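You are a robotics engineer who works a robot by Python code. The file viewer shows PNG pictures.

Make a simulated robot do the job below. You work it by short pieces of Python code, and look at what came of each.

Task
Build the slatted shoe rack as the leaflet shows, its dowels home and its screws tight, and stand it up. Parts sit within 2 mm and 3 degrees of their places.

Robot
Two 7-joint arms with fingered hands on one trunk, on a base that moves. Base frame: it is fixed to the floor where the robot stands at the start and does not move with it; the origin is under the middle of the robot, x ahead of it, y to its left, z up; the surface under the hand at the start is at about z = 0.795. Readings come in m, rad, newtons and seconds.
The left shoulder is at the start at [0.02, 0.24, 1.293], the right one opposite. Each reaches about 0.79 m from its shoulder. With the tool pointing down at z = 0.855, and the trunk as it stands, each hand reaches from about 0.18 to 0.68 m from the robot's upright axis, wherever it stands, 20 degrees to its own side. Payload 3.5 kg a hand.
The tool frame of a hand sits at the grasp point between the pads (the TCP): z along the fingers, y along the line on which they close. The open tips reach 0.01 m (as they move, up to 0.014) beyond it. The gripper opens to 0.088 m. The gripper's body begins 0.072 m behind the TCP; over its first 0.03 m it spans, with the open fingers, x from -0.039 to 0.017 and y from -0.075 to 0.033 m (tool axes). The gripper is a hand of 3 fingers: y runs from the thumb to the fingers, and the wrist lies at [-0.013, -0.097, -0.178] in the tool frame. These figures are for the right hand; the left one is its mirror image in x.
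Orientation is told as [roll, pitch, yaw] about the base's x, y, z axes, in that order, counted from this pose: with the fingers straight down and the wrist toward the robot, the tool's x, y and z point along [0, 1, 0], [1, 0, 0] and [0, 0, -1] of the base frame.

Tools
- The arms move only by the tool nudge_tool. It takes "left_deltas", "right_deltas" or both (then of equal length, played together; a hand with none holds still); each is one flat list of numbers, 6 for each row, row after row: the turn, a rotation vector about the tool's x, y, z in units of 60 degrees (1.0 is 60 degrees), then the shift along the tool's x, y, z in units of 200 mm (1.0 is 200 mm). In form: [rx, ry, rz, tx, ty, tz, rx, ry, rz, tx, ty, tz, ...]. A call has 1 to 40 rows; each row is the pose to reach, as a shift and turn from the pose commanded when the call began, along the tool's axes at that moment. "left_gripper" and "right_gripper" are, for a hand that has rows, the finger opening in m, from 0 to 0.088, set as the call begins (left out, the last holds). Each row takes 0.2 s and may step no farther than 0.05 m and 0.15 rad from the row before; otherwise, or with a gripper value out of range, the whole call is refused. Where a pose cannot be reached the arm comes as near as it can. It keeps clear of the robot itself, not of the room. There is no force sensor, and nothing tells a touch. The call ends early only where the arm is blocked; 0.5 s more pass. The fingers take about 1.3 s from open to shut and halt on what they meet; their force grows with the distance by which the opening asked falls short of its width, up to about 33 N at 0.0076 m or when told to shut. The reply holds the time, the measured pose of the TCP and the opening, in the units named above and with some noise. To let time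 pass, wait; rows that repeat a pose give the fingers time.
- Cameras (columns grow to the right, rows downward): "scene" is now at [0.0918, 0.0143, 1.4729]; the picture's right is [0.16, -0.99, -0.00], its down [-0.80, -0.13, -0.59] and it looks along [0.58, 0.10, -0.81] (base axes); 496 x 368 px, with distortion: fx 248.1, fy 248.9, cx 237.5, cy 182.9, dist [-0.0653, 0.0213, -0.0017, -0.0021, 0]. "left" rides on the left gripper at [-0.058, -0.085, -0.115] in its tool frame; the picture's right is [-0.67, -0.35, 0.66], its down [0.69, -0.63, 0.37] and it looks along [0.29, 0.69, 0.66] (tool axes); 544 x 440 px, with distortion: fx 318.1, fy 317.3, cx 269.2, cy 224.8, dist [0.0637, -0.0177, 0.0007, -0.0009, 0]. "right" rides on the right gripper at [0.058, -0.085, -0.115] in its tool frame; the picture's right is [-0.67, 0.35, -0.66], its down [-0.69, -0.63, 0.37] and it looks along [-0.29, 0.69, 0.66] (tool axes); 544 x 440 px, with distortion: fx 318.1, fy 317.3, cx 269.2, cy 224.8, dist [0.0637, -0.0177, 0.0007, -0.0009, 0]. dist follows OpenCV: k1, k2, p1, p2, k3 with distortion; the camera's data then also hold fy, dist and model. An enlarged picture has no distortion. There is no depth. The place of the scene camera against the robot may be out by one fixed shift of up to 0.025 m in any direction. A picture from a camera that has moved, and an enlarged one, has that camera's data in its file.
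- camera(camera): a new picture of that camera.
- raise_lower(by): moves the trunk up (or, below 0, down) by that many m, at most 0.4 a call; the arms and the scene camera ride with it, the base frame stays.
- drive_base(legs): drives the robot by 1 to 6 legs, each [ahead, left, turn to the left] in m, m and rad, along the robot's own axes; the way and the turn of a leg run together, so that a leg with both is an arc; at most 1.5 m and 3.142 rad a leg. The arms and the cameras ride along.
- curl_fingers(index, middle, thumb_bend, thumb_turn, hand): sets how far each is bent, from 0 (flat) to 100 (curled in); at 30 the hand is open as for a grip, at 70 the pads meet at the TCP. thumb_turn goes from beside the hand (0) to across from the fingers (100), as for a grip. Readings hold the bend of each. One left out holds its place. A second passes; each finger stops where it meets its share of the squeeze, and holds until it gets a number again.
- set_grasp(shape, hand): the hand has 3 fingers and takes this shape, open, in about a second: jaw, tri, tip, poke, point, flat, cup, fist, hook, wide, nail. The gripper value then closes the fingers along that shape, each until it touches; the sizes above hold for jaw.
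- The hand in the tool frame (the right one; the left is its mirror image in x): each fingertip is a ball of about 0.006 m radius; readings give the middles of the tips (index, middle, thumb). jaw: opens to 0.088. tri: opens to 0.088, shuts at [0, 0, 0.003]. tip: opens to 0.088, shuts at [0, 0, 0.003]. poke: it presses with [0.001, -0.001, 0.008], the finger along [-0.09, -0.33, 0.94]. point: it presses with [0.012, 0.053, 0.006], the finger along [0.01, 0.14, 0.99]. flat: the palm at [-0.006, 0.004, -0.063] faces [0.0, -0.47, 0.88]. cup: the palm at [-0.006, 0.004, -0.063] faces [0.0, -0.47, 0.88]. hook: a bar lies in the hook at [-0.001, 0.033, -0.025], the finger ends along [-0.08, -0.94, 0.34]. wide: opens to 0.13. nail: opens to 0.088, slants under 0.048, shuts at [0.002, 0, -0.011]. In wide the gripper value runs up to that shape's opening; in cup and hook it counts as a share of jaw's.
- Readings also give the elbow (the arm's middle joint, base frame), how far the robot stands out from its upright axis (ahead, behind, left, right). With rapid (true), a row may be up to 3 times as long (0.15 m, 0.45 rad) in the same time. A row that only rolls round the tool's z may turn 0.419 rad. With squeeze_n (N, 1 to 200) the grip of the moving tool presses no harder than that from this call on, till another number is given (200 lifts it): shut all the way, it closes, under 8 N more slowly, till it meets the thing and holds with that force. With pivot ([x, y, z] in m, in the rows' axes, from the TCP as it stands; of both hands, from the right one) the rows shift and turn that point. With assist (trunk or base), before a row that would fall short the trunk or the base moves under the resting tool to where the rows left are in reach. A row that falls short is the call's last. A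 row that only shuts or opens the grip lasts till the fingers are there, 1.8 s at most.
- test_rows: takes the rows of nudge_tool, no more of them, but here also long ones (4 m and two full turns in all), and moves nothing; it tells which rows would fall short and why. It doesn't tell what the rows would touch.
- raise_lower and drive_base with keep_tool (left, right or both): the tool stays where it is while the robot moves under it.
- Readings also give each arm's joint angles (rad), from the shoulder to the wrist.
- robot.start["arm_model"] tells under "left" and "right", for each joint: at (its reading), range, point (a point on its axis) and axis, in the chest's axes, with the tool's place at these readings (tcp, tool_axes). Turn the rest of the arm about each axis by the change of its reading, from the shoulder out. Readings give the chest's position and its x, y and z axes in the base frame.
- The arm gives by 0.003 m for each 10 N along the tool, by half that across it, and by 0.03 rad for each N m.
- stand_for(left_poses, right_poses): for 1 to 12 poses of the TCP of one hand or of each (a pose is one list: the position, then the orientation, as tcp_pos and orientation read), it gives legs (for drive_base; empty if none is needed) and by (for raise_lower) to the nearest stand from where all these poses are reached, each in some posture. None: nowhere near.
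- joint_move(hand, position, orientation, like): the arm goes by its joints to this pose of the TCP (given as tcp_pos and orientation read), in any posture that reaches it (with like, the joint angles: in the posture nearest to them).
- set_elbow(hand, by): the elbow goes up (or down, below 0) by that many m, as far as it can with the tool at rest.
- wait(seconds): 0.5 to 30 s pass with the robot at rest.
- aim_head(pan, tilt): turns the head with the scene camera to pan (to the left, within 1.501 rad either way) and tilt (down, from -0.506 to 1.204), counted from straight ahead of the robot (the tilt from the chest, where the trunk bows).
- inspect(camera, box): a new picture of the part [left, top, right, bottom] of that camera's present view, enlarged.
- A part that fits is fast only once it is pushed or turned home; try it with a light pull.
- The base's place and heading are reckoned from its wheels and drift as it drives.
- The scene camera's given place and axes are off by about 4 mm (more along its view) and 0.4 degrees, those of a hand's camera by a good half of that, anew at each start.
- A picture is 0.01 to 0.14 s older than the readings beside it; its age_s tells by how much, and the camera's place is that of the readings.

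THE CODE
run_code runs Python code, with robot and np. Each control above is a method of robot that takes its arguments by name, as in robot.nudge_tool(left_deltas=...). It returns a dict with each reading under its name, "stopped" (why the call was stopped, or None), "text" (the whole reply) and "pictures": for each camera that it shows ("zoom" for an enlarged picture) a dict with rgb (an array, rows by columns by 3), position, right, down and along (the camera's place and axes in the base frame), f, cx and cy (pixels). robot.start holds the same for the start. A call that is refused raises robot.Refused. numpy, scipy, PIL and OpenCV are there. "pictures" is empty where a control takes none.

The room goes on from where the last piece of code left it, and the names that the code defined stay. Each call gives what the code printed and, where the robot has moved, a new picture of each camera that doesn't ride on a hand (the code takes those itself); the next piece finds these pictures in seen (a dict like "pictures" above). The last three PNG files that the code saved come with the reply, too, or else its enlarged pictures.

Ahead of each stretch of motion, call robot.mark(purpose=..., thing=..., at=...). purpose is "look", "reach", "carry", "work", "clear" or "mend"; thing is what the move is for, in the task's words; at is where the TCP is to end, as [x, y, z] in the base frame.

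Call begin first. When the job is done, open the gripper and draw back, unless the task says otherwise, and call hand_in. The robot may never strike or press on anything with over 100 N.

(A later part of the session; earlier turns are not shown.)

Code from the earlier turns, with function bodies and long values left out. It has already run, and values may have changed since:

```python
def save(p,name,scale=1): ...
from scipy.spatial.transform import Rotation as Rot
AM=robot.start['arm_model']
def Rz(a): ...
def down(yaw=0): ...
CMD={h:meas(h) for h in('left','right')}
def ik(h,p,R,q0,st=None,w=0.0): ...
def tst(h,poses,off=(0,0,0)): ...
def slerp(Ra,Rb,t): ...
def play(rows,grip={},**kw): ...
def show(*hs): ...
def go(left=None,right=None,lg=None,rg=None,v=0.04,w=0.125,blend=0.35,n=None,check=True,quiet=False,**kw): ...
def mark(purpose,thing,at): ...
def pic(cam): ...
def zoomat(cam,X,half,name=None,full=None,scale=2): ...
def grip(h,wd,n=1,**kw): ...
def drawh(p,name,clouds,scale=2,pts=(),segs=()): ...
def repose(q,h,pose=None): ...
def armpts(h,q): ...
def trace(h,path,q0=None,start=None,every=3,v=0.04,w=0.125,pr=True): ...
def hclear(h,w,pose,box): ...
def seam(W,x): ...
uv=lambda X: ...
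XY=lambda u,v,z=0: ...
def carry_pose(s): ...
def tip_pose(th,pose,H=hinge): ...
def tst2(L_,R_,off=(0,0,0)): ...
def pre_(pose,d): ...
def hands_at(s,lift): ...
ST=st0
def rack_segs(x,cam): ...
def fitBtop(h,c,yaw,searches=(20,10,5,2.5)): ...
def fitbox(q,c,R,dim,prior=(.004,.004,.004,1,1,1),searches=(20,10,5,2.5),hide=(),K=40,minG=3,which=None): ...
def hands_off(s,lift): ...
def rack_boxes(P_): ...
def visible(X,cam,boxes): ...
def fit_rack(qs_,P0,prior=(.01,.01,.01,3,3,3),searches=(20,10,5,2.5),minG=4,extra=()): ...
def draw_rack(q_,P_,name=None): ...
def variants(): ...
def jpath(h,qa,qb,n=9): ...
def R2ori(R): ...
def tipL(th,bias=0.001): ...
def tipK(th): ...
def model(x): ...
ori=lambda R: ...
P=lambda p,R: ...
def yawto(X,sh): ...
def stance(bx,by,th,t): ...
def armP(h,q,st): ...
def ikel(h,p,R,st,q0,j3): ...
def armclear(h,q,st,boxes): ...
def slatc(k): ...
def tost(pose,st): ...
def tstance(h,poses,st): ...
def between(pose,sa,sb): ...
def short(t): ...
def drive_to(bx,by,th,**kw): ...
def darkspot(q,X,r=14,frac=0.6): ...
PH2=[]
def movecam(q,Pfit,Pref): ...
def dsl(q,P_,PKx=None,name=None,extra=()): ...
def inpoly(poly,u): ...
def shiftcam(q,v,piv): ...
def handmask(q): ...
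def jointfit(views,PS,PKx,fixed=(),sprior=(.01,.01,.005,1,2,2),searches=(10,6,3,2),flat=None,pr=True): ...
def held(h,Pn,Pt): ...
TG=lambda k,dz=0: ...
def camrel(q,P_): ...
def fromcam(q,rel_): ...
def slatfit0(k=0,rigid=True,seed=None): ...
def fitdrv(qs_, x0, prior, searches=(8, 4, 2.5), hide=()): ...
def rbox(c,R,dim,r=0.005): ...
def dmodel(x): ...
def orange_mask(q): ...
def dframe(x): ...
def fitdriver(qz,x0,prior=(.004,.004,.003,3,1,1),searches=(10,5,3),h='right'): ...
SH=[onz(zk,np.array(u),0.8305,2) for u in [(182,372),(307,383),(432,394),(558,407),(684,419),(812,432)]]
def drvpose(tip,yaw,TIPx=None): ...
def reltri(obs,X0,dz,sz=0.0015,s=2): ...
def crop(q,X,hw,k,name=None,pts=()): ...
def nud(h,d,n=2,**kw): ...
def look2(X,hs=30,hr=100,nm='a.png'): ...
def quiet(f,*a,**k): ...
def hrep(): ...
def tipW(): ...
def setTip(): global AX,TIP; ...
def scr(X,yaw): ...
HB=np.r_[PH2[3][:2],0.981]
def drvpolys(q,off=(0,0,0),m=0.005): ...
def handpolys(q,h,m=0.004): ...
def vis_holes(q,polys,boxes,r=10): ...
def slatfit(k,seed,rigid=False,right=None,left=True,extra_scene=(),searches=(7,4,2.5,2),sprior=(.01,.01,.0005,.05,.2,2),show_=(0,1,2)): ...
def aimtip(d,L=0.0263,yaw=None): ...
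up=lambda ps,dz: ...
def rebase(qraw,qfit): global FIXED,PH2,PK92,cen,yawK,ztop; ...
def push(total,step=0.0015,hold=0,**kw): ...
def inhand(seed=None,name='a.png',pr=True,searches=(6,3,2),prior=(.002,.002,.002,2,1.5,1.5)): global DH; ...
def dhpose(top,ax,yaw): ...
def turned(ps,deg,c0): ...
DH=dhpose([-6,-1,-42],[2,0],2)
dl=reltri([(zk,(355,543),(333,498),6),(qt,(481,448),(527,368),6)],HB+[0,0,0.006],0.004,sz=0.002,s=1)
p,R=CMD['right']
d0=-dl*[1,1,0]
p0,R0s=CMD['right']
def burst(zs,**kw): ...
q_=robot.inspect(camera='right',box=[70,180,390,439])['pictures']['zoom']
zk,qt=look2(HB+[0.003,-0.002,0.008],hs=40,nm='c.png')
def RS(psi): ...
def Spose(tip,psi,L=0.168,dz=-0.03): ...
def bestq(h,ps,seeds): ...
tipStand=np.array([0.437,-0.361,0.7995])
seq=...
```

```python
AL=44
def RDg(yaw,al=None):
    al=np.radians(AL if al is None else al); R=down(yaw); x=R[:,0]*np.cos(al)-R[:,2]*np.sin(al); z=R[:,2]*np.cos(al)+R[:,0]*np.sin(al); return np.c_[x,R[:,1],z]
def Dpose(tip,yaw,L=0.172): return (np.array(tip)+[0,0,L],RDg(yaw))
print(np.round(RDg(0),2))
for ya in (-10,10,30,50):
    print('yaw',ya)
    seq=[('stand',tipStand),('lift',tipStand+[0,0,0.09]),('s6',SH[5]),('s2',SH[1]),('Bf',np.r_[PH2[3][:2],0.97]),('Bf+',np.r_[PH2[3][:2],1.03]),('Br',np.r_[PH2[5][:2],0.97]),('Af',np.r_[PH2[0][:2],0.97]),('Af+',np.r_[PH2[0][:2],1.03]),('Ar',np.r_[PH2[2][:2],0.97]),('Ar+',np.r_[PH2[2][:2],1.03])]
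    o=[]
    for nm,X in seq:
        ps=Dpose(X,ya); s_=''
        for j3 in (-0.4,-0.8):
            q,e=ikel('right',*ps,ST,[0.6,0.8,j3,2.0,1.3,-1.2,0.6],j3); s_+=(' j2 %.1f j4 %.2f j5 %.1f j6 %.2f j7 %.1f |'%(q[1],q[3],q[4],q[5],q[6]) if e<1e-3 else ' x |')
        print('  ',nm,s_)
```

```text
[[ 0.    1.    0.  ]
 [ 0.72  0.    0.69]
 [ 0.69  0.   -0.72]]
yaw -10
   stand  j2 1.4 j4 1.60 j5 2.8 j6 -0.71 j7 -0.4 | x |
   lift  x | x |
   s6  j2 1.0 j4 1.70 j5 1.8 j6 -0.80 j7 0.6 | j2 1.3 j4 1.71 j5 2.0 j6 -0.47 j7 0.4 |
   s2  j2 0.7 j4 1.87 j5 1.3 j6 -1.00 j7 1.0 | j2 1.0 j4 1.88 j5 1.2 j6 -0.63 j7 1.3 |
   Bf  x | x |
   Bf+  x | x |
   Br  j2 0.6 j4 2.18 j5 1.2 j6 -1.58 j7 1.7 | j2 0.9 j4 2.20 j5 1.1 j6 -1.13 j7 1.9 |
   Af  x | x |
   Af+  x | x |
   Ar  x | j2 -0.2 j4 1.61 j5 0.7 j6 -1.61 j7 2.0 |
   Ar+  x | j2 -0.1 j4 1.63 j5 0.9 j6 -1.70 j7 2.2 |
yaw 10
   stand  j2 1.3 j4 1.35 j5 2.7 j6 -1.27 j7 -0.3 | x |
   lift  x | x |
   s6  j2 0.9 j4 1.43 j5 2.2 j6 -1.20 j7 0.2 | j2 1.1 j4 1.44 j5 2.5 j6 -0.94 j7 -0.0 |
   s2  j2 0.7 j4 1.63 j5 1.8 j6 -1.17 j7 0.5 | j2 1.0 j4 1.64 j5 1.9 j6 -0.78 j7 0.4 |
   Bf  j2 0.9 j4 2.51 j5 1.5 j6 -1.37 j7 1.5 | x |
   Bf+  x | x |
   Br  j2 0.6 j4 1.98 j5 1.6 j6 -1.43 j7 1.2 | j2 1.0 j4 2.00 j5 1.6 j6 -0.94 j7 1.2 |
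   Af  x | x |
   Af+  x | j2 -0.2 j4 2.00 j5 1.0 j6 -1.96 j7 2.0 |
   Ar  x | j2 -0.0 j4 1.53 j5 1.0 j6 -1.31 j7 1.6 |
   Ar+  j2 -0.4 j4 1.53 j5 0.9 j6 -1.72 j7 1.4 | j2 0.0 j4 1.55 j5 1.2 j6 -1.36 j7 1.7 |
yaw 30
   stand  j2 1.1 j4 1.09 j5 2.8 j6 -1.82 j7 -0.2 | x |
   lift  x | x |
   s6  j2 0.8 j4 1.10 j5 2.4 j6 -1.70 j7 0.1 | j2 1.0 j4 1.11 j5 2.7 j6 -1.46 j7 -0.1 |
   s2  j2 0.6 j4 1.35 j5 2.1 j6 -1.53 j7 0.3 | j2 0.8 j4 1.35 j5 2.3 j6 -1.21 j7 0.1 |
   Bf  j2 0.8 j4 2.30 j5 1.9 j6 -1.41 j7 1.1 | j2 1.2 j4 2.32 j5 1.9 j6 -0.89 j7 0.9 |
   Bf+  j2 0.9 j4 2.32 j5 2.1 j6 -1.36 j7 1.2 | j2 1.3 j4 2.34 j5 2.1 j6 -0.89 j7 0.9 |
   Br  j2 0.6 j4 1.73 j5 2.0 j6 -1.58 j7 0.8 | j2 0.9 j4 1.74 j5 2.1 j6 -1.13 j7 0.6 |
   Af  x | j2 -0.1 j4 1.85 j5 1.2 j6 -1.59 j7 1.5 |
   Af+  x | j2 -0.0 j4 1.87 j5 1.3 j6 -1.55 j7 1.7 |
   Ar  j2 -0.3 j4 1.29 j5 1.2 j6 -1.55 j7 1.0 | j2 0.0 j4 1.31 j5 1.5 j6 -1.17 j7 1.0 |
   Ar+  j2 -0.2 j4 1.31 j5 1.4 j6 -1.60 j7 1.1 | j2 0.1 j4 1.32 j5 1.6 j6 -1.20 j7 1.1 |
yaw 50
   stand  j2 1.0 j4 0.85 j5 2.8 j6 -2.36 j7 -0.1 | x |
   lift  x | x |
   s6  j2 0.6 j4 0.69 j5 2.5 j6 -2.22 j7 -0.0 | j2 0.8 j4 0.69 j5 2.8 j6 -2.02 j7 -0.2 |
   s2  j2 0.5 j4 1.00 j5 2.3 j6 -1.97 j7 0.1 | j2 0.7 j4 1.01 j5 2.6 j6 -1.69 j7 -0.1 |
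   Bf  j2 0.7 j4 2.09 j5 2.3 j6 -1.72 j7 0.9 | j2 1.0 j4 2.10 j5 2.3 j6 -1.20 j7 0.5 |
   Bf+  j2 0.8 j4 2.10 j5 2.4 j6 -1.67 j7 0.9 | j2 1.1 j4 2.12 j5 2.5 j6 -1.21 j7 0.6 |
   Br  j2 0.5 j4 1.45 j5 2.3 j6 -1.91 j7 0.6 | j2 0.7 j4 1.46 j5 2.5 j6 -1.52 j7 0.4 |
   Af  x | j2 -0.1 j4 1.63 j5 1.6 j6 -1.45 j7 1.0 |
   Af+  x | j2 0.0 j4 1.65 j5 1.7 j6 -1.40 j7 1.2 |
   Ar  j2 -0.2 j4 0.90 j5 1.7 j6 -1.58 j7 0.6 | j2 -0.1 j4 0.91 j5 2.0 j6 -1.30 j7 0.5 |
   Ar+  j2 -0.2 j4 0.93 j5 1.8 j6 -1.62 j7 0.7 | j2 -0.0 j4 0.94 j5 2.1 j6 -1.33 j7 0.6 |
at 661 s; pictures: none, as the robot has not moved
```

```python
for ya in (-40,-25,-12,0):
    for nm,X in (('stand',tipStand),('lift',tipStand+[0,0,0.09])):
        s_=''
        for j3 in (-0.2,0.0,0.2,0.4):
            q,e=ikel('right',*Dpose(X,ya),ST,[0.0,0.9,j3,1.7,2.2,-1.0,0.0],j3); s_+=(' j1 %.1f j2 %.1f j4 %.1f j5 %.2f j6 %.2f j7 %.1f ez %.2f|'%(q[0],q[1],q[3],q[4],q[5],q[6],armpts('right',q)[3][2]) if e<1e-3 else ' x |')
        print(ya,nm,s_)
print(np.round(ST['right_joint angles'],2))
```

```text
-40 stand  j1 -0.4 j2 1.4 j4 1.9 j5 0.74 j6 -0.12 j7 1.6 ez 1.24| j1 -0.5 j2 1.2 j4 1.9 j5 1.30 j6 -0.36 j7 1.0 ez 1.19| j1 -0.4 j2 0.9 j4 1.9 j5 1.41 j6 -0.71 j7 0.8 ez 1.12| j1 -0.3 j2 0.6 j4 1.9 j5 1.44 j6 -1.08 j7 0.7 ez 1.05|
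-40 lift  x | x | x | j1 -0.5 j2 1.0 j4 2.1 j5 1.49 j6 -0.90 j7 1.1 ez 1.15|
-25 stand  j1 -0.3 j2 1.4 j4 1.8 j5 2.43 j6 -0.38 j7 -0.1 ez 1.23| j1 -0.4 j2 1.2 j4 1.8 j5 2.08 j6 -0.59 j7 0.2 ez 1.18| j1 -0.3 j2 0.9 j4 1.8 j5 1.88 j6 -0.90 j7 0.4 ez 1.12| j1 -0.2 j2 0.7 j4 1.8 j5 1.77 j6 -1.25 j7 0.5 ez 1.06|
-25 lift  x | x | j1 -0.6 j2 1.5 j4 1.9 j5 2.32 j6 -0.47 j7 0.2 ez 1.28| j1 -0.3 j2 1.0 j4 1.9 j5 1.90 j6 -1.08 j7 0.7 ez 1.15|
-12 stand  j1 -0.2 j2 1.3 j4 1.6 j5 2.54 j6 -0.75 j7 -0.2 ez 1.21| j1 -0.2 j2 1.1 j4 1.6 j5 2.30 j6 -0.93 j7 0.0 ez 1.16| j1 -0.2 j2 0.9 j4 1.6 j5 2.11 j6 -1.19 j7 0.2 ez 1.11| j1 -0.1 j2 0.7 j4 1.6 j5 1.99 j6 -1.49 j7 0.3 ez 1.07|
-12 lift  x | j1 -0.4 j2 1.6 j4 1.8 j5 2.75 j6 -0.71 j7 -0.2 ez 1.29| j1 -0.3 j2 1.3 j4 1.8 j5 2.35 j6 -0.97 j7 0.2 ez 1.21| j1 -0.2 j2 1.0 j4 1.8 j5 2.13 j6 -1.39 j7 0.5 ez 1.13|
0 stand  j1 -0.1 j2 1.2 j4 1.5 j5 2.58 j6 -1.10 j7 -0.2 ez 1.19| j1 -0.1 j2 1.1 j4 1.5 j5 2.40 j6 -1.27 j7 -0.0 ez 1.15| j1 -0.1 j2 0.9 j4 1.5 j5 2.24 j6 -1.49 j7 0.1 ez 1.11| j1 -0.0 j2 0.7 j4 1.5 j5 2.13 j6 -1.76 j7 0.3 ez 1.07|
0 lift  j1 -0.1 j2 1.6 j4 1.6 j5 2.86 j6 -1.00 j7 -0.2 ez 1.28| j1 -0.2 j2 1.4 j4 1.6 j5 2.64 j6 -1.13 j7 -0.0 ez 1.24| j1 -0.1 j2 1.2 j4 1.6 j5 2.42 j6 -1.37 j7 0.2 ez 1.18| j1 -0.0 j2 0.9 j4 1.6 j5 2.28 j6 -1.72 j7 0.4 ez 1.11|
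[ 0.97  0.9  -0.66  2.47  1.78 -1.61  0.81]
at 661 s; pictures: none, as the robot has not moved
```

```python
mark('mend','cordless screwdriver',[0.437,-0.361,1.065])
p,R=CMD['right']
play({'right':[up(CMD['right'],z) for z in(0.0,0.001,0.008,0.02)]},squeeze_n=15)
quiet(inhand,searches=(10,5,3,2)); hrep(); setTip()
DhR=np.array([0.4385,-0.361,0.867])
path=[drvpose([0.455,-0.03,1.02],52),drvpose([0.47,-0.15,0.99],25),drvpose([0.445,-0.29,0.915],-3),drvpose(DhR+[0,0,0.018],-12)]
qe,rows=trace('right',path,every=4,v=0.035)
go(right=path,v=0.035); print(np.round(ST['right_joint angles'],2))
quiet(inhand,searches=(10,5,3,2)); hrep(); zk,qt=look2(DhR+[-0.002,0,0.008],hs=50,hr=112,nm='c.png')
```

```text
661.9 top [-12.2   2.1 -41.3] axis deg [ 4.66 -2.74] yaw 14.93 tip [  6.   -8.6 181.2]
0 [ 0.448 -0.011  1.183] [ 1.01  0.93 -0.61  2.47  1.85 -1.64  0.86] elbow [ 0.33 -0.35  1.24] 
3 [ 0.457 -0.081  1.187] [ 0.89  1.16 -0.49  2.51  1.81 -1.63  1.02] elbow [ 0.27 -0.39  1.26] ERR 0.003
4 [ 0.461 -0.112  1.179] [ 0.79  1.24 -0.43  2.51  1.76 -1.61  1.04] elbow [ 0.24 -0.4   1.26] ERR 0.003
5 [ 0.463 -0.144  1.167] [ 0.66  1.31 -0.36  2.51  1.7  -1.57  1.06] elbow [ 0.21 -0.41  1.26] ERR 0.002
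8 [ 0.452 -0.235  1.121] [ 0.18  1.46 -0.11  2.48  1.44 -1.39  1.09] elbow [ 0.12 -0.42  1.26] 
12 [ 0.441 -0.344  1.07 ] [-0.22  1.41  0.11  2.28  1.23 -1.25  1.04] elbow [ 0.06 -0.41  1.25] 
13 [ 0.44  -0.352  1.066] [-0.23  1.4   0.12  2.26  1.22 -1.24  1.03] elbow [ 0.06 -0.41  1.24] 
max joint step 0.17
clock: 663.5
left_tcp_pos: [0.4643, 0.144, 0.9767]
left_orientation: [-0.019, 0.027, -0.087]
left_grip_width: 0.042
left_shape: jaw
left_bend: [50.0, 50.0, 51.0, 100.0]
left_fingertips: [[-0.0058, 0.0282, 0.0026], [0.0086, 0.0274, 0.0041], [-0.0013, -0.0284, 0.0028]]
left_joint angles: [0.922, 0.674, -1.463, 2.431, 1.251, -2.403, 2.838]
left_elbow: [0.5029, 0.4254, 1.1571]
right_tcp_pos: [0.4574, -0.0813, 1.1869]
right_orientation: [-0.085, -0.047, 0.676]
right_grip_width: 0.0315
right_shape: jaw
right_bend: [56.0, 51.0, 54.0, 100.0]
right_fingertips: [[0.0071, 0.0209, 0.0026], [-0.0084, 0.0275, 0.0031], [-0.014, -0.0238, 0.0012]]
right_joint angles: [0.702, 0.49, -0.089, 2.515, 2.386, -2.855, 1.592]
right_elbow: [0.3268, -0.2734, 1.1101]
right hand out of reach, approached as far as the arm can: row 5 (row 5: joint 4, 6 at its end (1 is at the shoulder); short by 0.031 m and 0.122 rad)
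right joints allow a turn about the tool's z of: [0.0, -1.571]
trunk travel left (down, up): [-0.367, 0.087]
robot x, y, heading: [0.1663, 0.1214, -0.21]
stands out: [0.37, 0.255, 0.432, 0.42]
chest position: [0.1464, 0.1241, 1.2923]
chest axes: [[0.9773, -0.2107, -0.0234], [0.2107, 0.9775, 0.0002], [0.0229, -0.0051, 0.9997]]
head pan, tilt: [0.161, 0.918]
right pos [ 0.4574 -0.0813  1.1869] err mm [0. 0. 0.] rot err deg [0. 0. 0.] w 0.0315 t 663.5
[ 0.7   0.49 -0.09  2.52  2.39 -2.86  1.59]
663.5 top [-13.2   4.  -41.1] axis deg [ 4.3 -4.6] yaw 20.42 tip [  3.5 -14.  181. ]
split 900
at 664 s; pictures: scene, a.png, c.png
```

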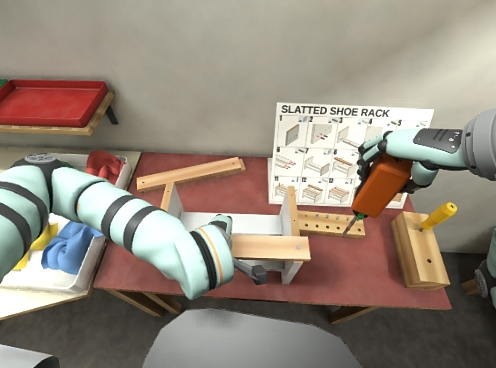

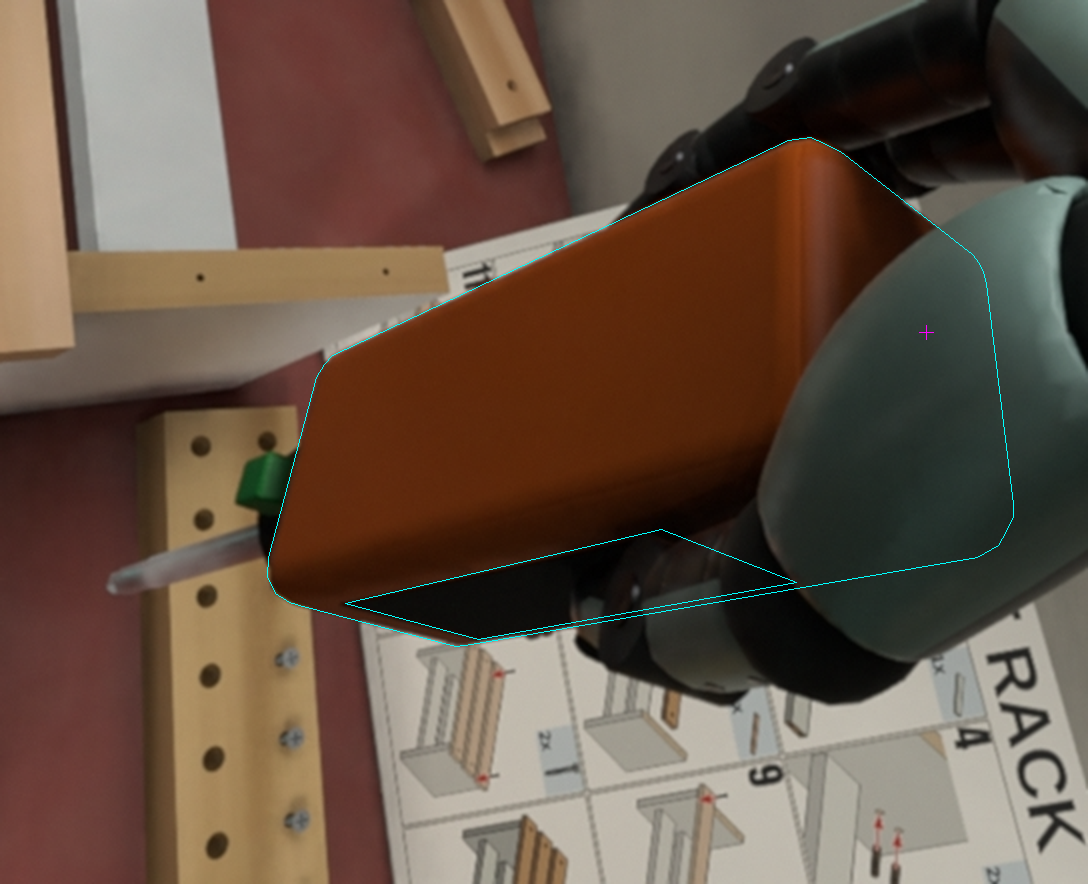

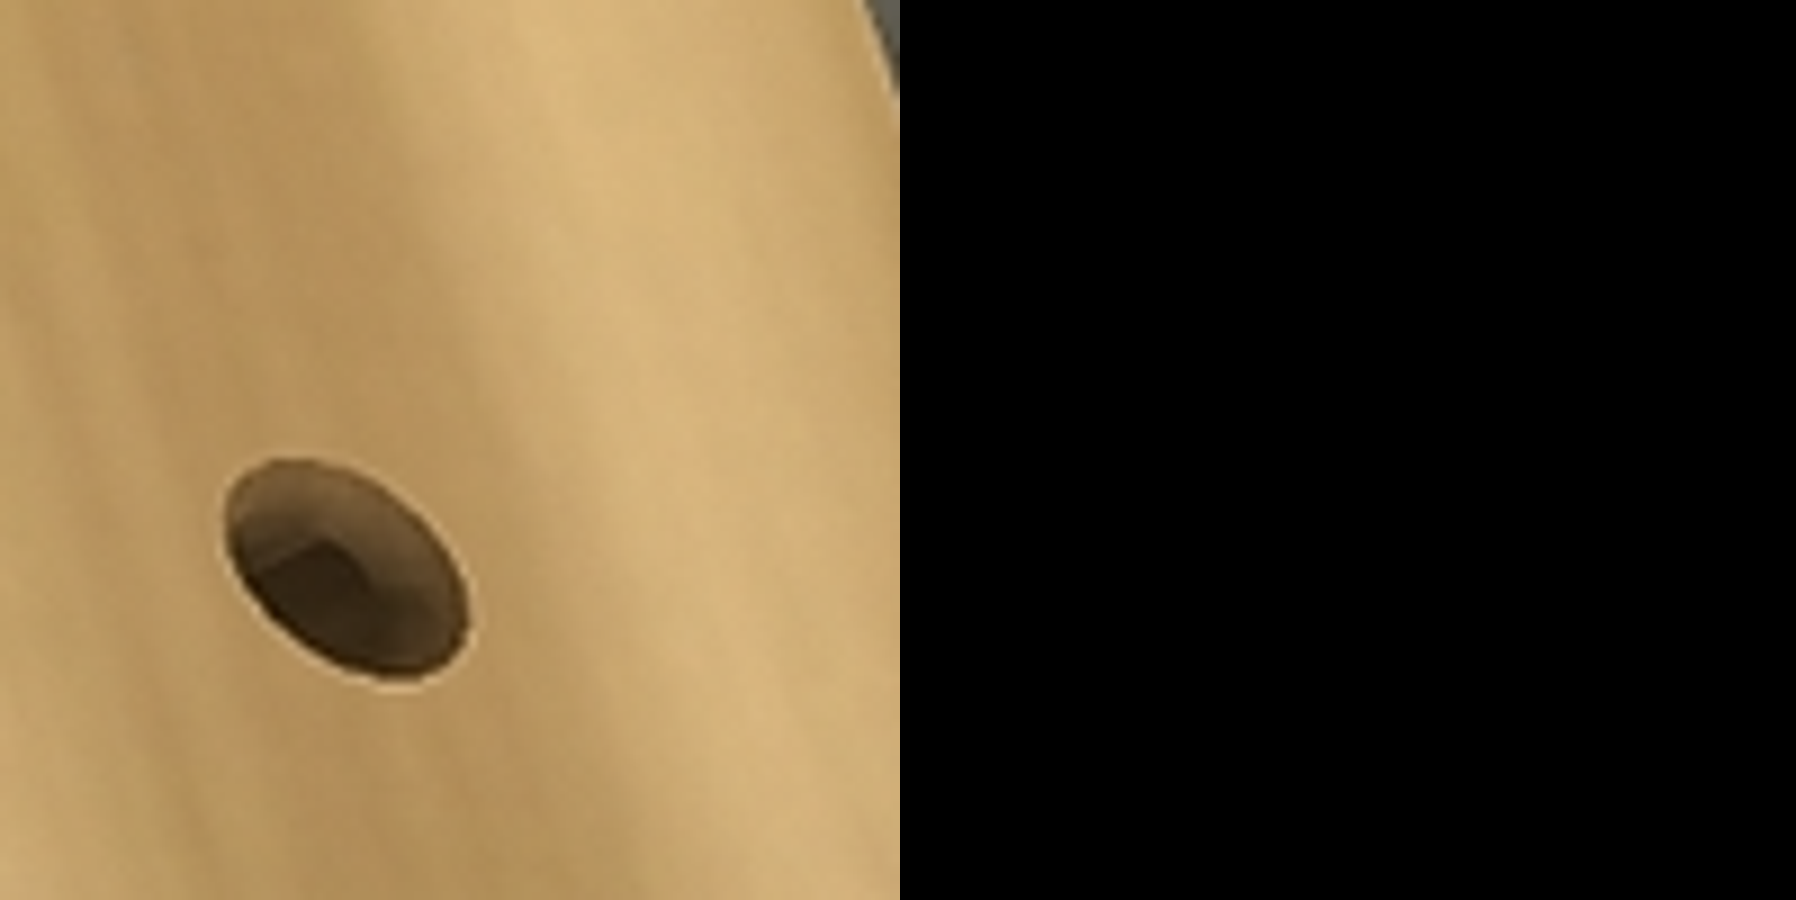

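```python
setTip()
path=[drvpose([0.525,-0.15,0.965],28),drvpose([0.475,-0.28,0.91],0),drvpose(DhR+[0,0,0.018],-14)]
qe,rows=trace('right',path,every=2,v=0.035); print(tst('right',rows))
```

```text
0 [ 0.465 -0.088  1.182] [ 0.67  0.47 -0.07  2.49  2.34 -2.86  1.54] elbow [ 0.32 -0.27  1.1 ] 
2 [ 0.501 -0.124  1.158] [ 0.57  0.35  0.04  2.38  2.12 -2.86  1.3 ] elbow [ 0.3  -0.24  1.07] 
4 [ 0.506 -0.18   1.13 ] [ 0.45  0.24  0.2   2.36  1.89 -2.86  1.12] elbow [ 0.28 -0.21  1.04] 
6 [ 0.485 -0.239  1.105] [ 0.37  0.12  0.39  2.39  1.69 -2.86  0.95] elbow [ 0.26 -0.18  1.02] 
8 [ 0.463 -0.298  1.083] [ 0.39 -0.02  0.64  2.38  1.38 -2.74  0.62] elbow [ 0.26 -0.15  1.02] 
10 [ 0.444 -0.343  1.069] [ 0.34  0.03  0.73  2.33  1.24 -2.54  0.48] elbow [ 0.25 -0.16  1.01] 
11 [ 0.44  -0.351  1.066] [ 0.33  0.04  0.75  2.32  1.21 -2.51  0.46] elbow [ 0.24 -0.17  1.01] 
max joint step 0.17
every row is in reach
at 664 s; pictures: scene
```

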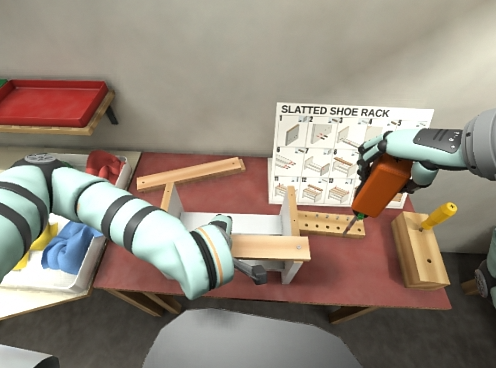

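```python
go(right=path,v=0.03); print(np.round(ST['right_joint angles'],2))
quiet(inhand,searches=(10,5,3,2)); hrep(); zk,qt=look2(DhR+[-0.002,0,0.008],hs=50,hr=112,nm='c.png')
```

```text
right pos [ 0.4428 -0.3506  1.0662] err mm [ 2.4  0.5 -0.1] rot err deg [-0.02  0.13  0.65] w 0.0316 t 666.8
[ 0.12  0.36  0.52  2.31  1.31 -2.26  0.68]
666.8 top [-13.1   3.4 -41.2] axis deg [ 4.29 -4.45] yaw 20.57 tip [  3.7 -13.9 181. ]
split 900
at 667 s; pictures: scene, a.png, c.png
```

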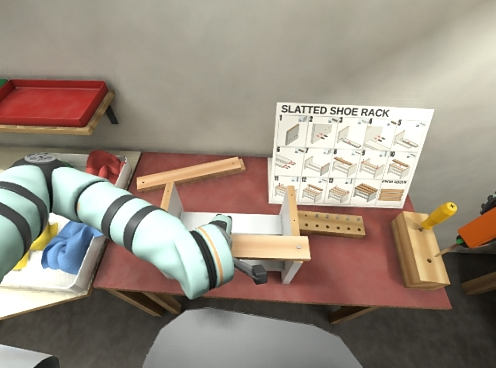

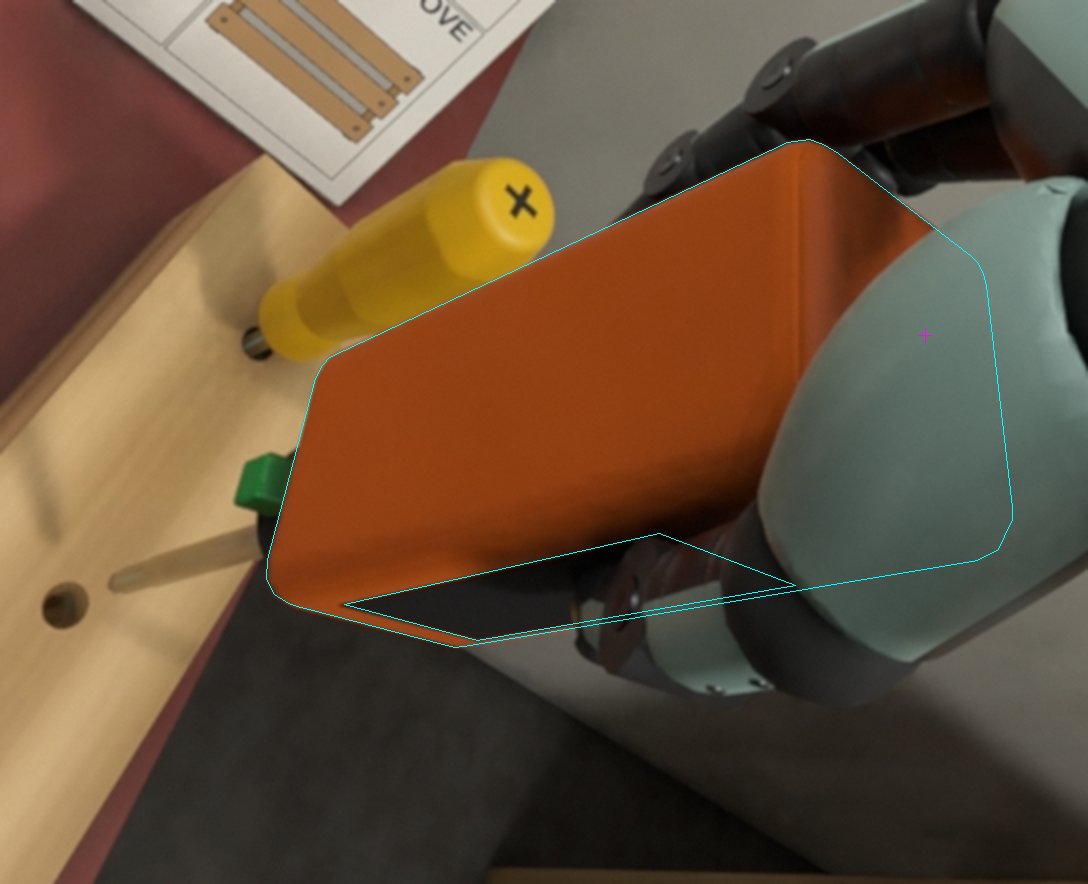

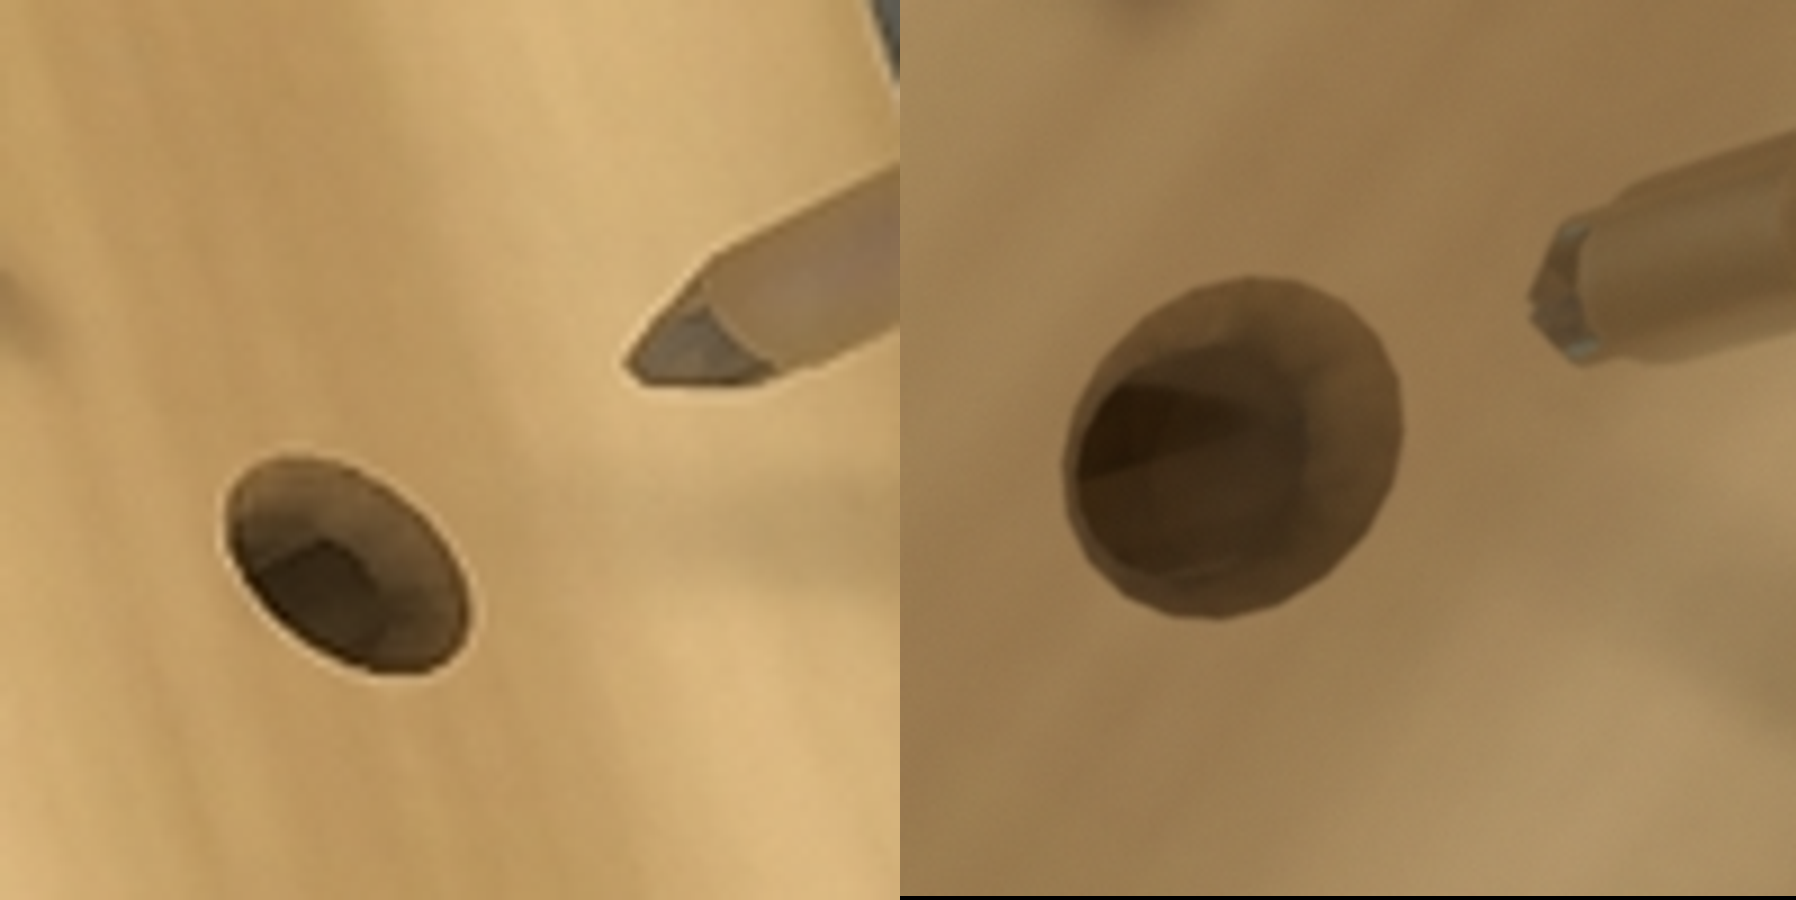

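```python
dl=reltri([(zk,(348,567),(630,372),5),(qt,(334,448),(635,306),6)],DhR,0.018,sz=0.002,s=1)
p,R=CMD['right']; d0=-dl*[1,1,0]; zt=tipW()[2]; print(zt)
go(right=[(p+d0-[0,0,0.008],R),(p+d0-[0,0,0.04],R),(p+d0-[0,0,zt-0.8005],R)],v=0.016)
quiet(inhand,searches=(10,5,3,2)); hrep(); zoomat('scene',[0.44,-0.36,0.95],0.13,'b.png')
```

```text
delta mm [ 1.75  0.21 22.61] res [-0.4  1.3  0.6 -0.6  2.3]
0.885043436888477
right pos [ 0.4386 -0.3496  0.9813] err mm [-0.   1.7 -0.5] rot err deg [0.01 0.25 0.65] w 0.0317 t 668.8
668.8 top [-12.8   2.8 -41.2] axis deg [ 4.45 -4.03] yaw 19.52 tip [  4.5 -12.9 181. ]
at 669 s; pictures: scene, a.png, b.png
```

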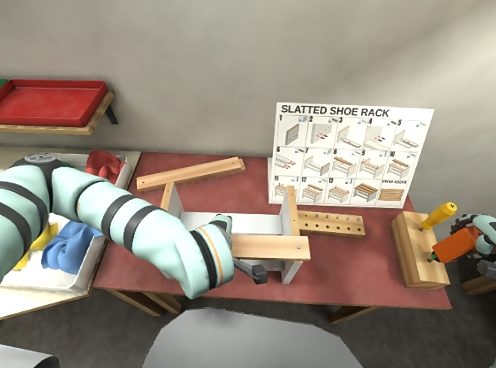

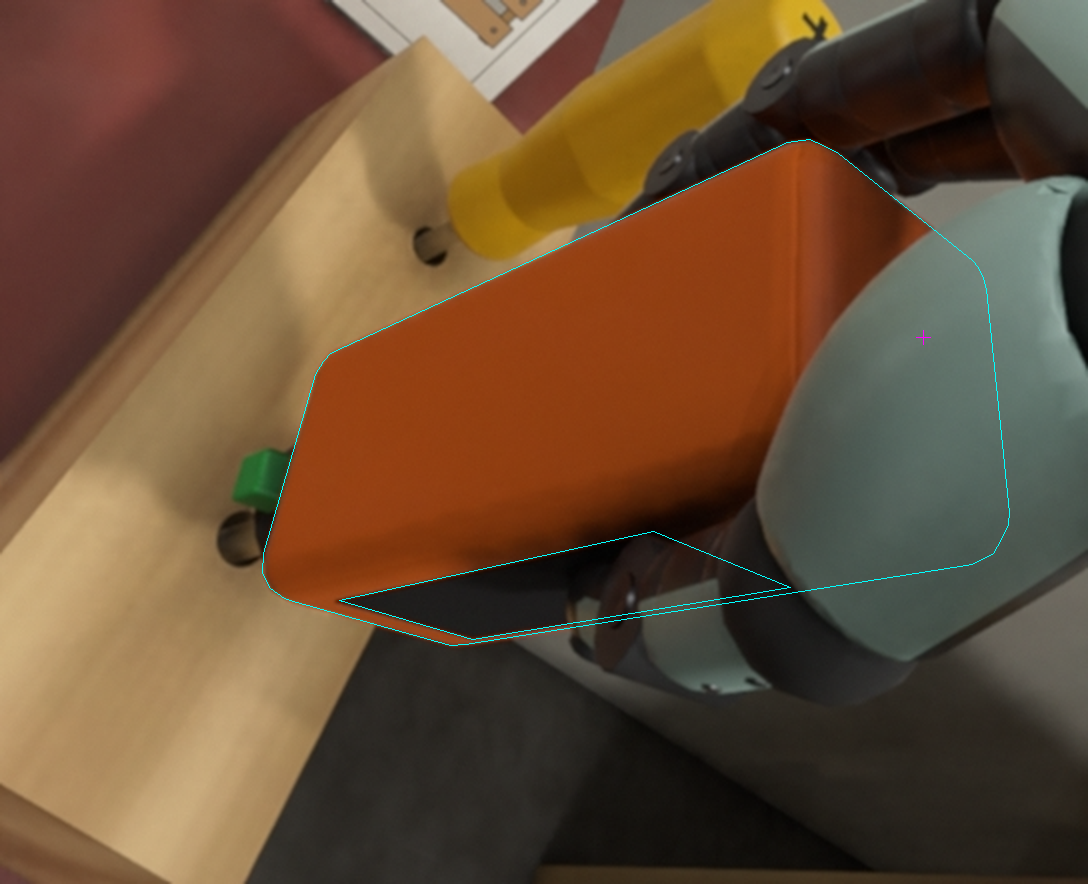

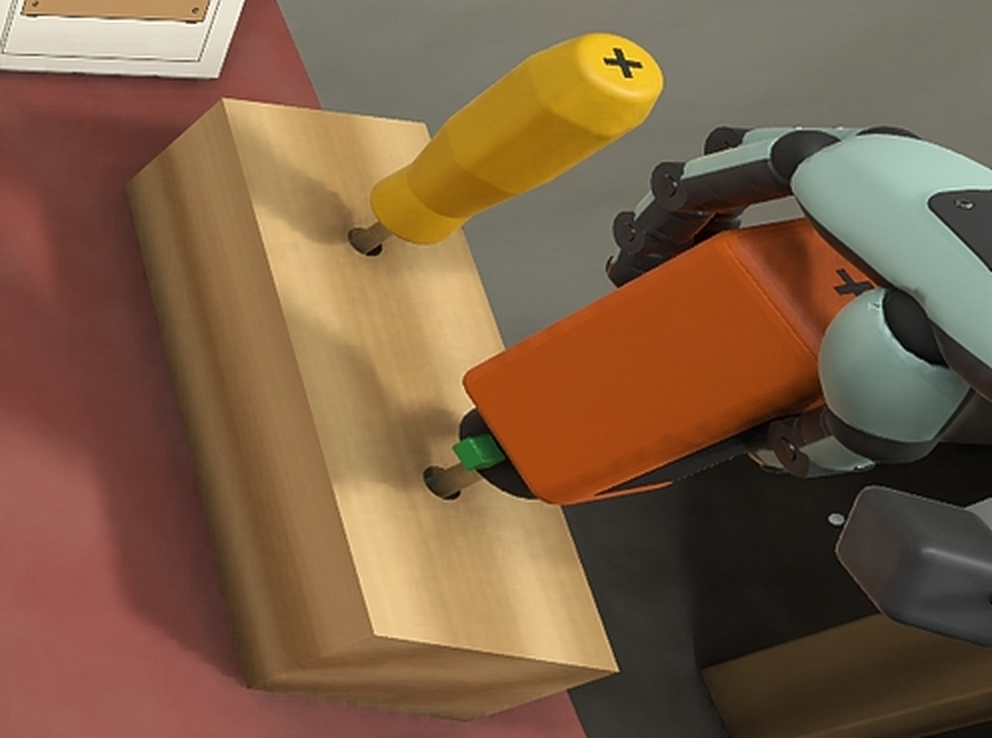

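```python
grip('right',0.07,n=2,squeeze_n=200)
inhand(searches=(14,7,3,2),prior=(.004,.004,.003,5,2,2)); hrep()
p,R=CMD['right']; Dtop=p+R@DH[0]; DR=R@DH[1]; ed=Rot.from_matrix(DR).as_euler('ZYX',degrees=True); print(Dtop,ed)
dbox=(Dtop-DR[:,2]*0.0545,DR,(0.0425,0.0425,0.109)); ybox=(np.array([0.521,-0.378,0.935]),Rz(-11),(0.03,0.03,0.11))
pg=Dtop-DR[:,2]*0.050; Rg=RDg(ed[0]); pg=pg-Rg@np.array([-0.001,0,0.003])
print(pg,tst('right',[(pg,Rg),(pg+[0,0,0.09],Rg)]))
qe,rows=trace('right',[(pg,Rg)],every=1)
print([hclear('right',0.07,ps,dbox) for ps in rows]); print([hclear('right',0.07,ps,ybox) for ps in rows]); print(hclear('right',0.0425,(pg,Rg),dbox))
```

```text
right pos [ 0.4386 -0.35    0.9811] err mm [-0.   1.3 -0.7] rot err deg [-0.02  0.37  0.7 ] w 0.0692 t 670.4
[[0.0053, 0.0402, 0.0036], [-0.0094, 0.0415, 0.0034], [-0.0011, -0.0418, 0.0013]] [39.0, 38.0, 38.0, 99.0]
  inliers [[(131, 131), (28, 29)]]
670.4 top [-12.8   2.2 -40. ] axis deg [ 4.64 -3.9 ] yaw 18.58 tip [  5.3 -13.  182.3]
[ 0.4353 -0.3605  1.0227] [ 4.5097 -0.769   0.1144]
[ 0.436  -0.3617  0.9755] every row is in reach
0 [ 0.438 -0.352  0.982] [-0.03  0.22  0.5   2.17  1.03 -1.84  0.3 ] elbow [ 0.13 -0.2   1.  ] 
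1 [ 0.438 -0.353  0.981] [-0.01  0.25  0.53  2.13  1.15 -1.88  0.32] elbow [ 0.13 -0.21  1.  ] 
2 [ 0.438 -0.354  0.98 ] [ 0.01  0.29  0.57  2.06  1.32 -1.94  0.35] elbow [ 0.13 -0.22  1.01] 
3 [ 0.438 -0.355  0.979] [ 0.03  0.34  0.6   1.97  1.48 -1.98  0.37] elbow [ 0.13 -0.24  1.02] 
4 [ 0.437 -0.357  0.979] [ 0.04  0.39  0.61  1.87  1.62 -2.01  0.38] elbow [ 0.14 -0.25  1.02] 
5 [ 0.437 -0.358  0.978] [ 0.06  0.43  0.62  1.77  1.76 -2.04  0.39] elbow [ 0.14 -0.26  1.03] 
6 [ 0.437 -0.359  0.977] [ 0.08  0.48  0.61  1.65  1.89 -2.07  0.39] elbow [ 0.14 -0.28  1.04] 
7 [ 0.436 -0.361  0.976] [ 0.1   0.52  0.6   1.54  2.01 -2.1   0.38] elbow [ 0.15 -0.29  1.04] 
8 [ 0.436 -0.361  0.976] [ 0.12  0.54  0.59  1.46  2.09 -2.13  0.38] elbow [ 0.15 -0.29  1.05] 
9 [ 0.436 -0.362  0.976] [ 0.13  0.55  0.58  1.42  2.12 -2.14  0.38] elbow [ 0.15 -0.3   1.05] 
max joint step 0.17
[(6, 16), (5, 17), (3, 17), (3, 17), (6, 17), (6, 7), (5, 7), (5, 7), (6, 7), (7, 7)]
[(22, 1), (22, 1), (21, 12), (20, 12), (18, 13), (16, 14), (14, 14), (12, 14), (12, 14), (11, 14)]
(-1, 10)
at 670 s; pictures: scene, a.png
```

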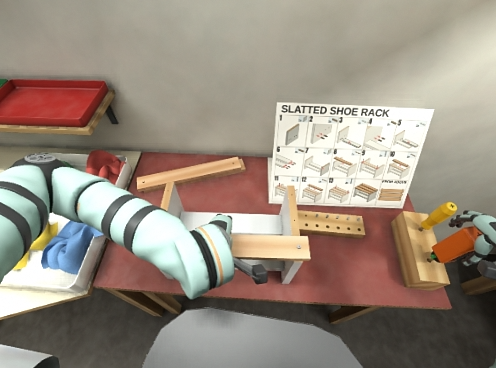

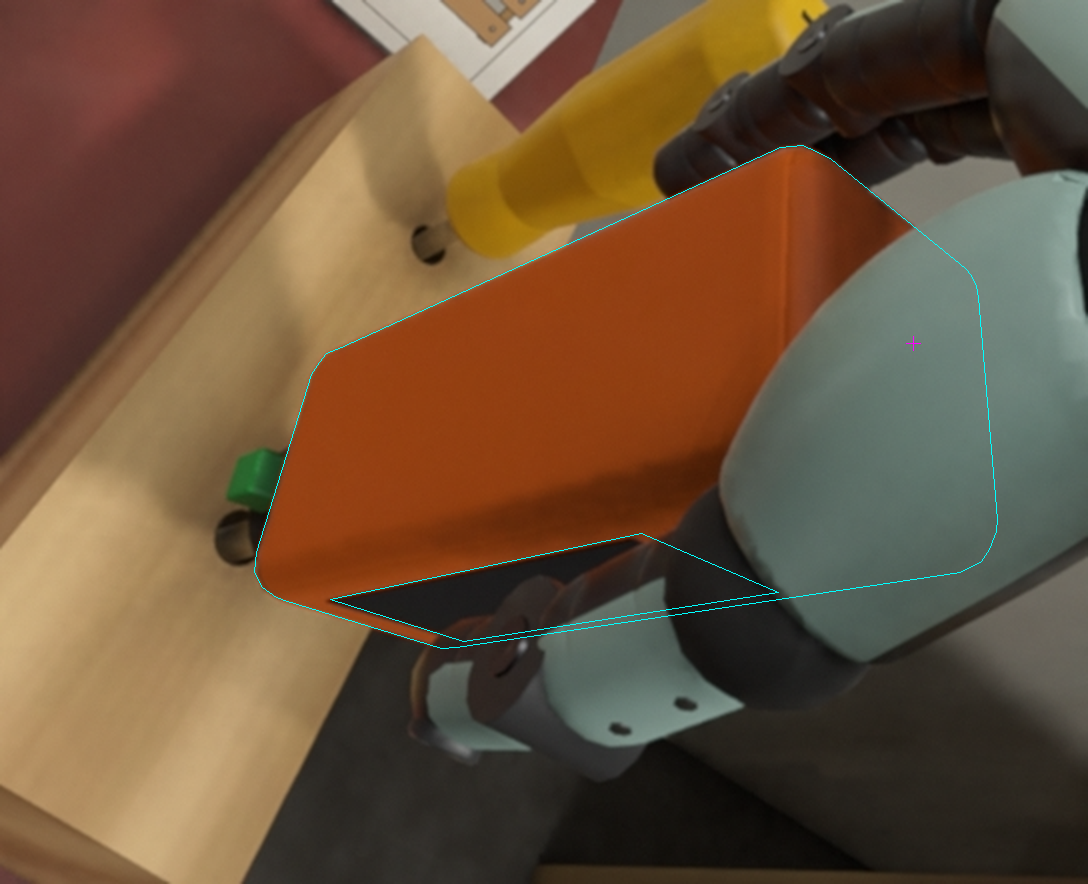

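```python
mark('reach','cordless screwdriver',pg)
p,R=CMD['right']
go(right=[((p+pg)/2+[0,-0.003,0.010],slerp(R,Rg,0.5)),(pg,Rg)],w=0.11); print(np.round(ST['right_joint angles'],2))
p,R=CMD['right']; DH=(R.T@(Dtop-p),R.T@DR)
qr=repose(pic('right'),'right'); drawh(qr,'b.png',[rbox(*dbox,0.006)],pts=[Dtop,Dtop-DR[:,2]*0.2235,Dtop-DR[:,2]*0.25]); zoomat('scene',[0.44,-0.36,0.97],0.13,'c.png')
```

```text
right pos [ 0.4375 -0.3617  0.9746] err mm [ 1.5  0.  -0.9] rot err deg [0.22 0.13 0.25] w 0.0692 t 673.1
[ 0.12  0.56  0.58  1.44  2.13 -2.14  0.39]
at 673 s; pictures: scene, b.png, c.png
```

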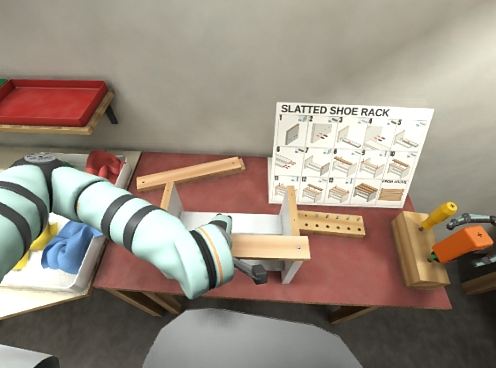

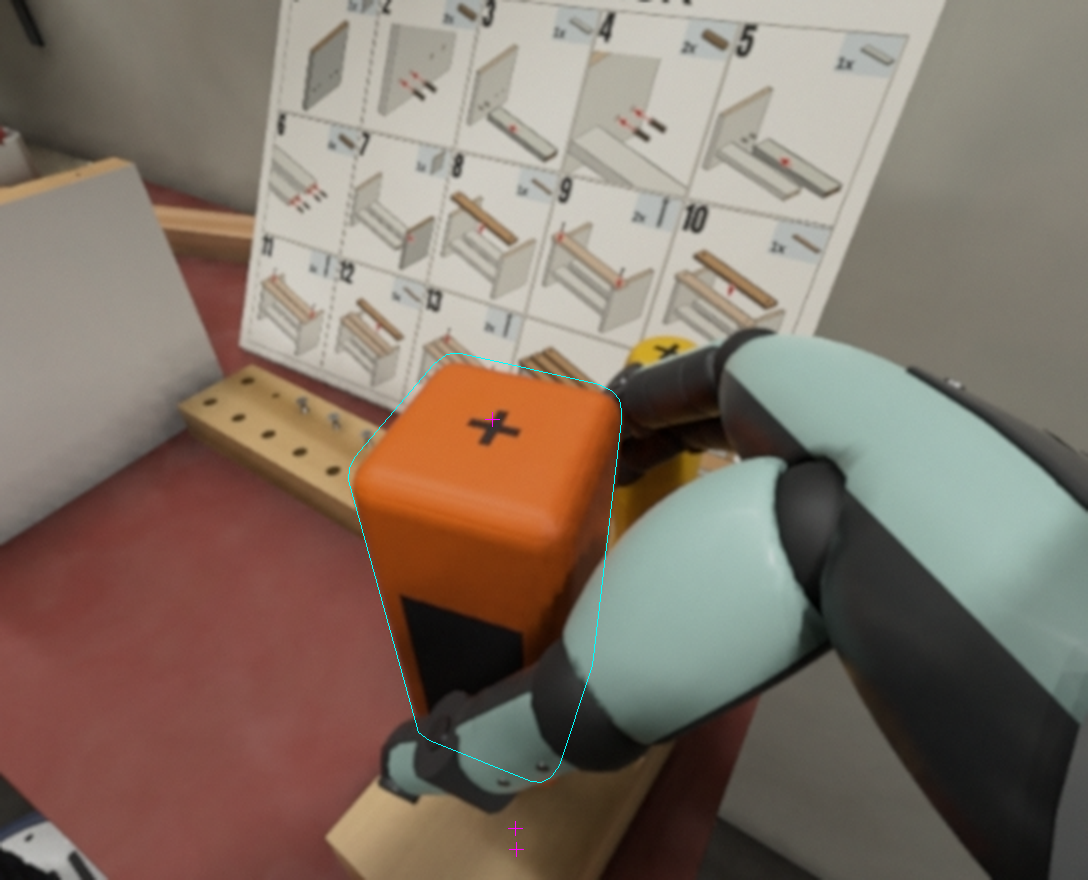

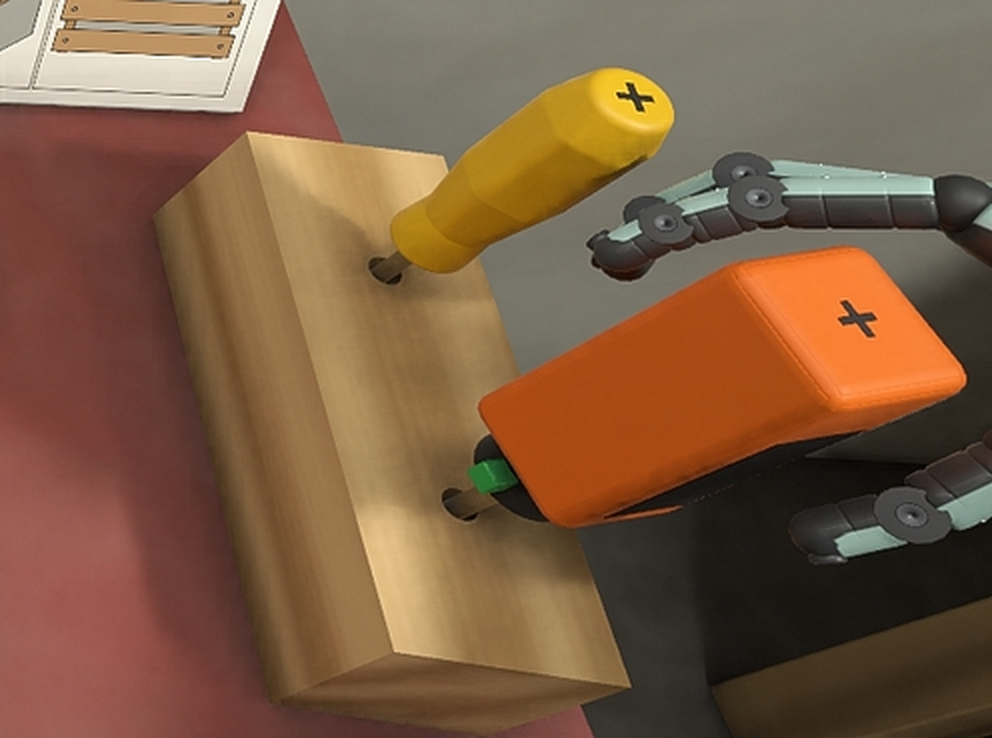

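```python
def inhand(seed=None,name='a.png',pr=True,searches=(8,4,2),prior=(.003,.003,.003,3,2,2)):
    global DH
    p,R=CMD['right']; q=robot.inspect(camera='right',box=[110,160,410,403])['pictures']['zoom']; q['cam']='right'; q=repose(q,'right')
    s=seed or DH; x_=np.r_[p+R@s[0],Rot.from_matrix(R@s[1]).as_euler('ZYX',degrees=True)]
    x=fitdriver(q,x_,prior=prior,searches=searches); c_,R_=dframe(x); DH=(R.T@(c_-p),R.T@R_)
    return q
def hrep():
    a=-DH[1][:,2]; s=-(DH[0]-[-0.001,0,0.003])@a; c=DH[0]+a*s; R=CMD['right'][1]; t=np.cross([0,1,0],a); xw=DH[1][:,0]
    print(ST['clock'],'pinch below top %.1f'%(s*1000),'off t,y',np.round([(c-[-0.001,0,0.003])@t*1000,c[1]*1000],1),'alpha %.2f'%np.degrees(np.arctan2(-a[0],a[2])),'ay %.2f'%np.degrees(a[1]),'twist %.1f'%np.degrees(np.arctan2(xw@t,xw[1])),'tip',np.round((DH[0]+a*0.2235)*1000,1),'world tilt',np.round(np.degrees((R@a)[:2]),2))
inhand(searches=(16,8,4,2)); hrep(); print(ST['right_fingertips'])
```

```text
inliers [[(146, 151), (39, 43)]]
673.1 pinch below top 48.9 off t,y [-0.8 -0.8] alpha 43.92 ay 1.47 twist 1.3 tip [-122.7    3.7  128.2] world tilt [1.46 0.19]
[[0.0053, 0.0402, 0.0036], [-0.0094, 0.0415, 0.0034], [-0.0004, -0.0417, 0.0025]]
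at 673 s; pictures: a.png
```

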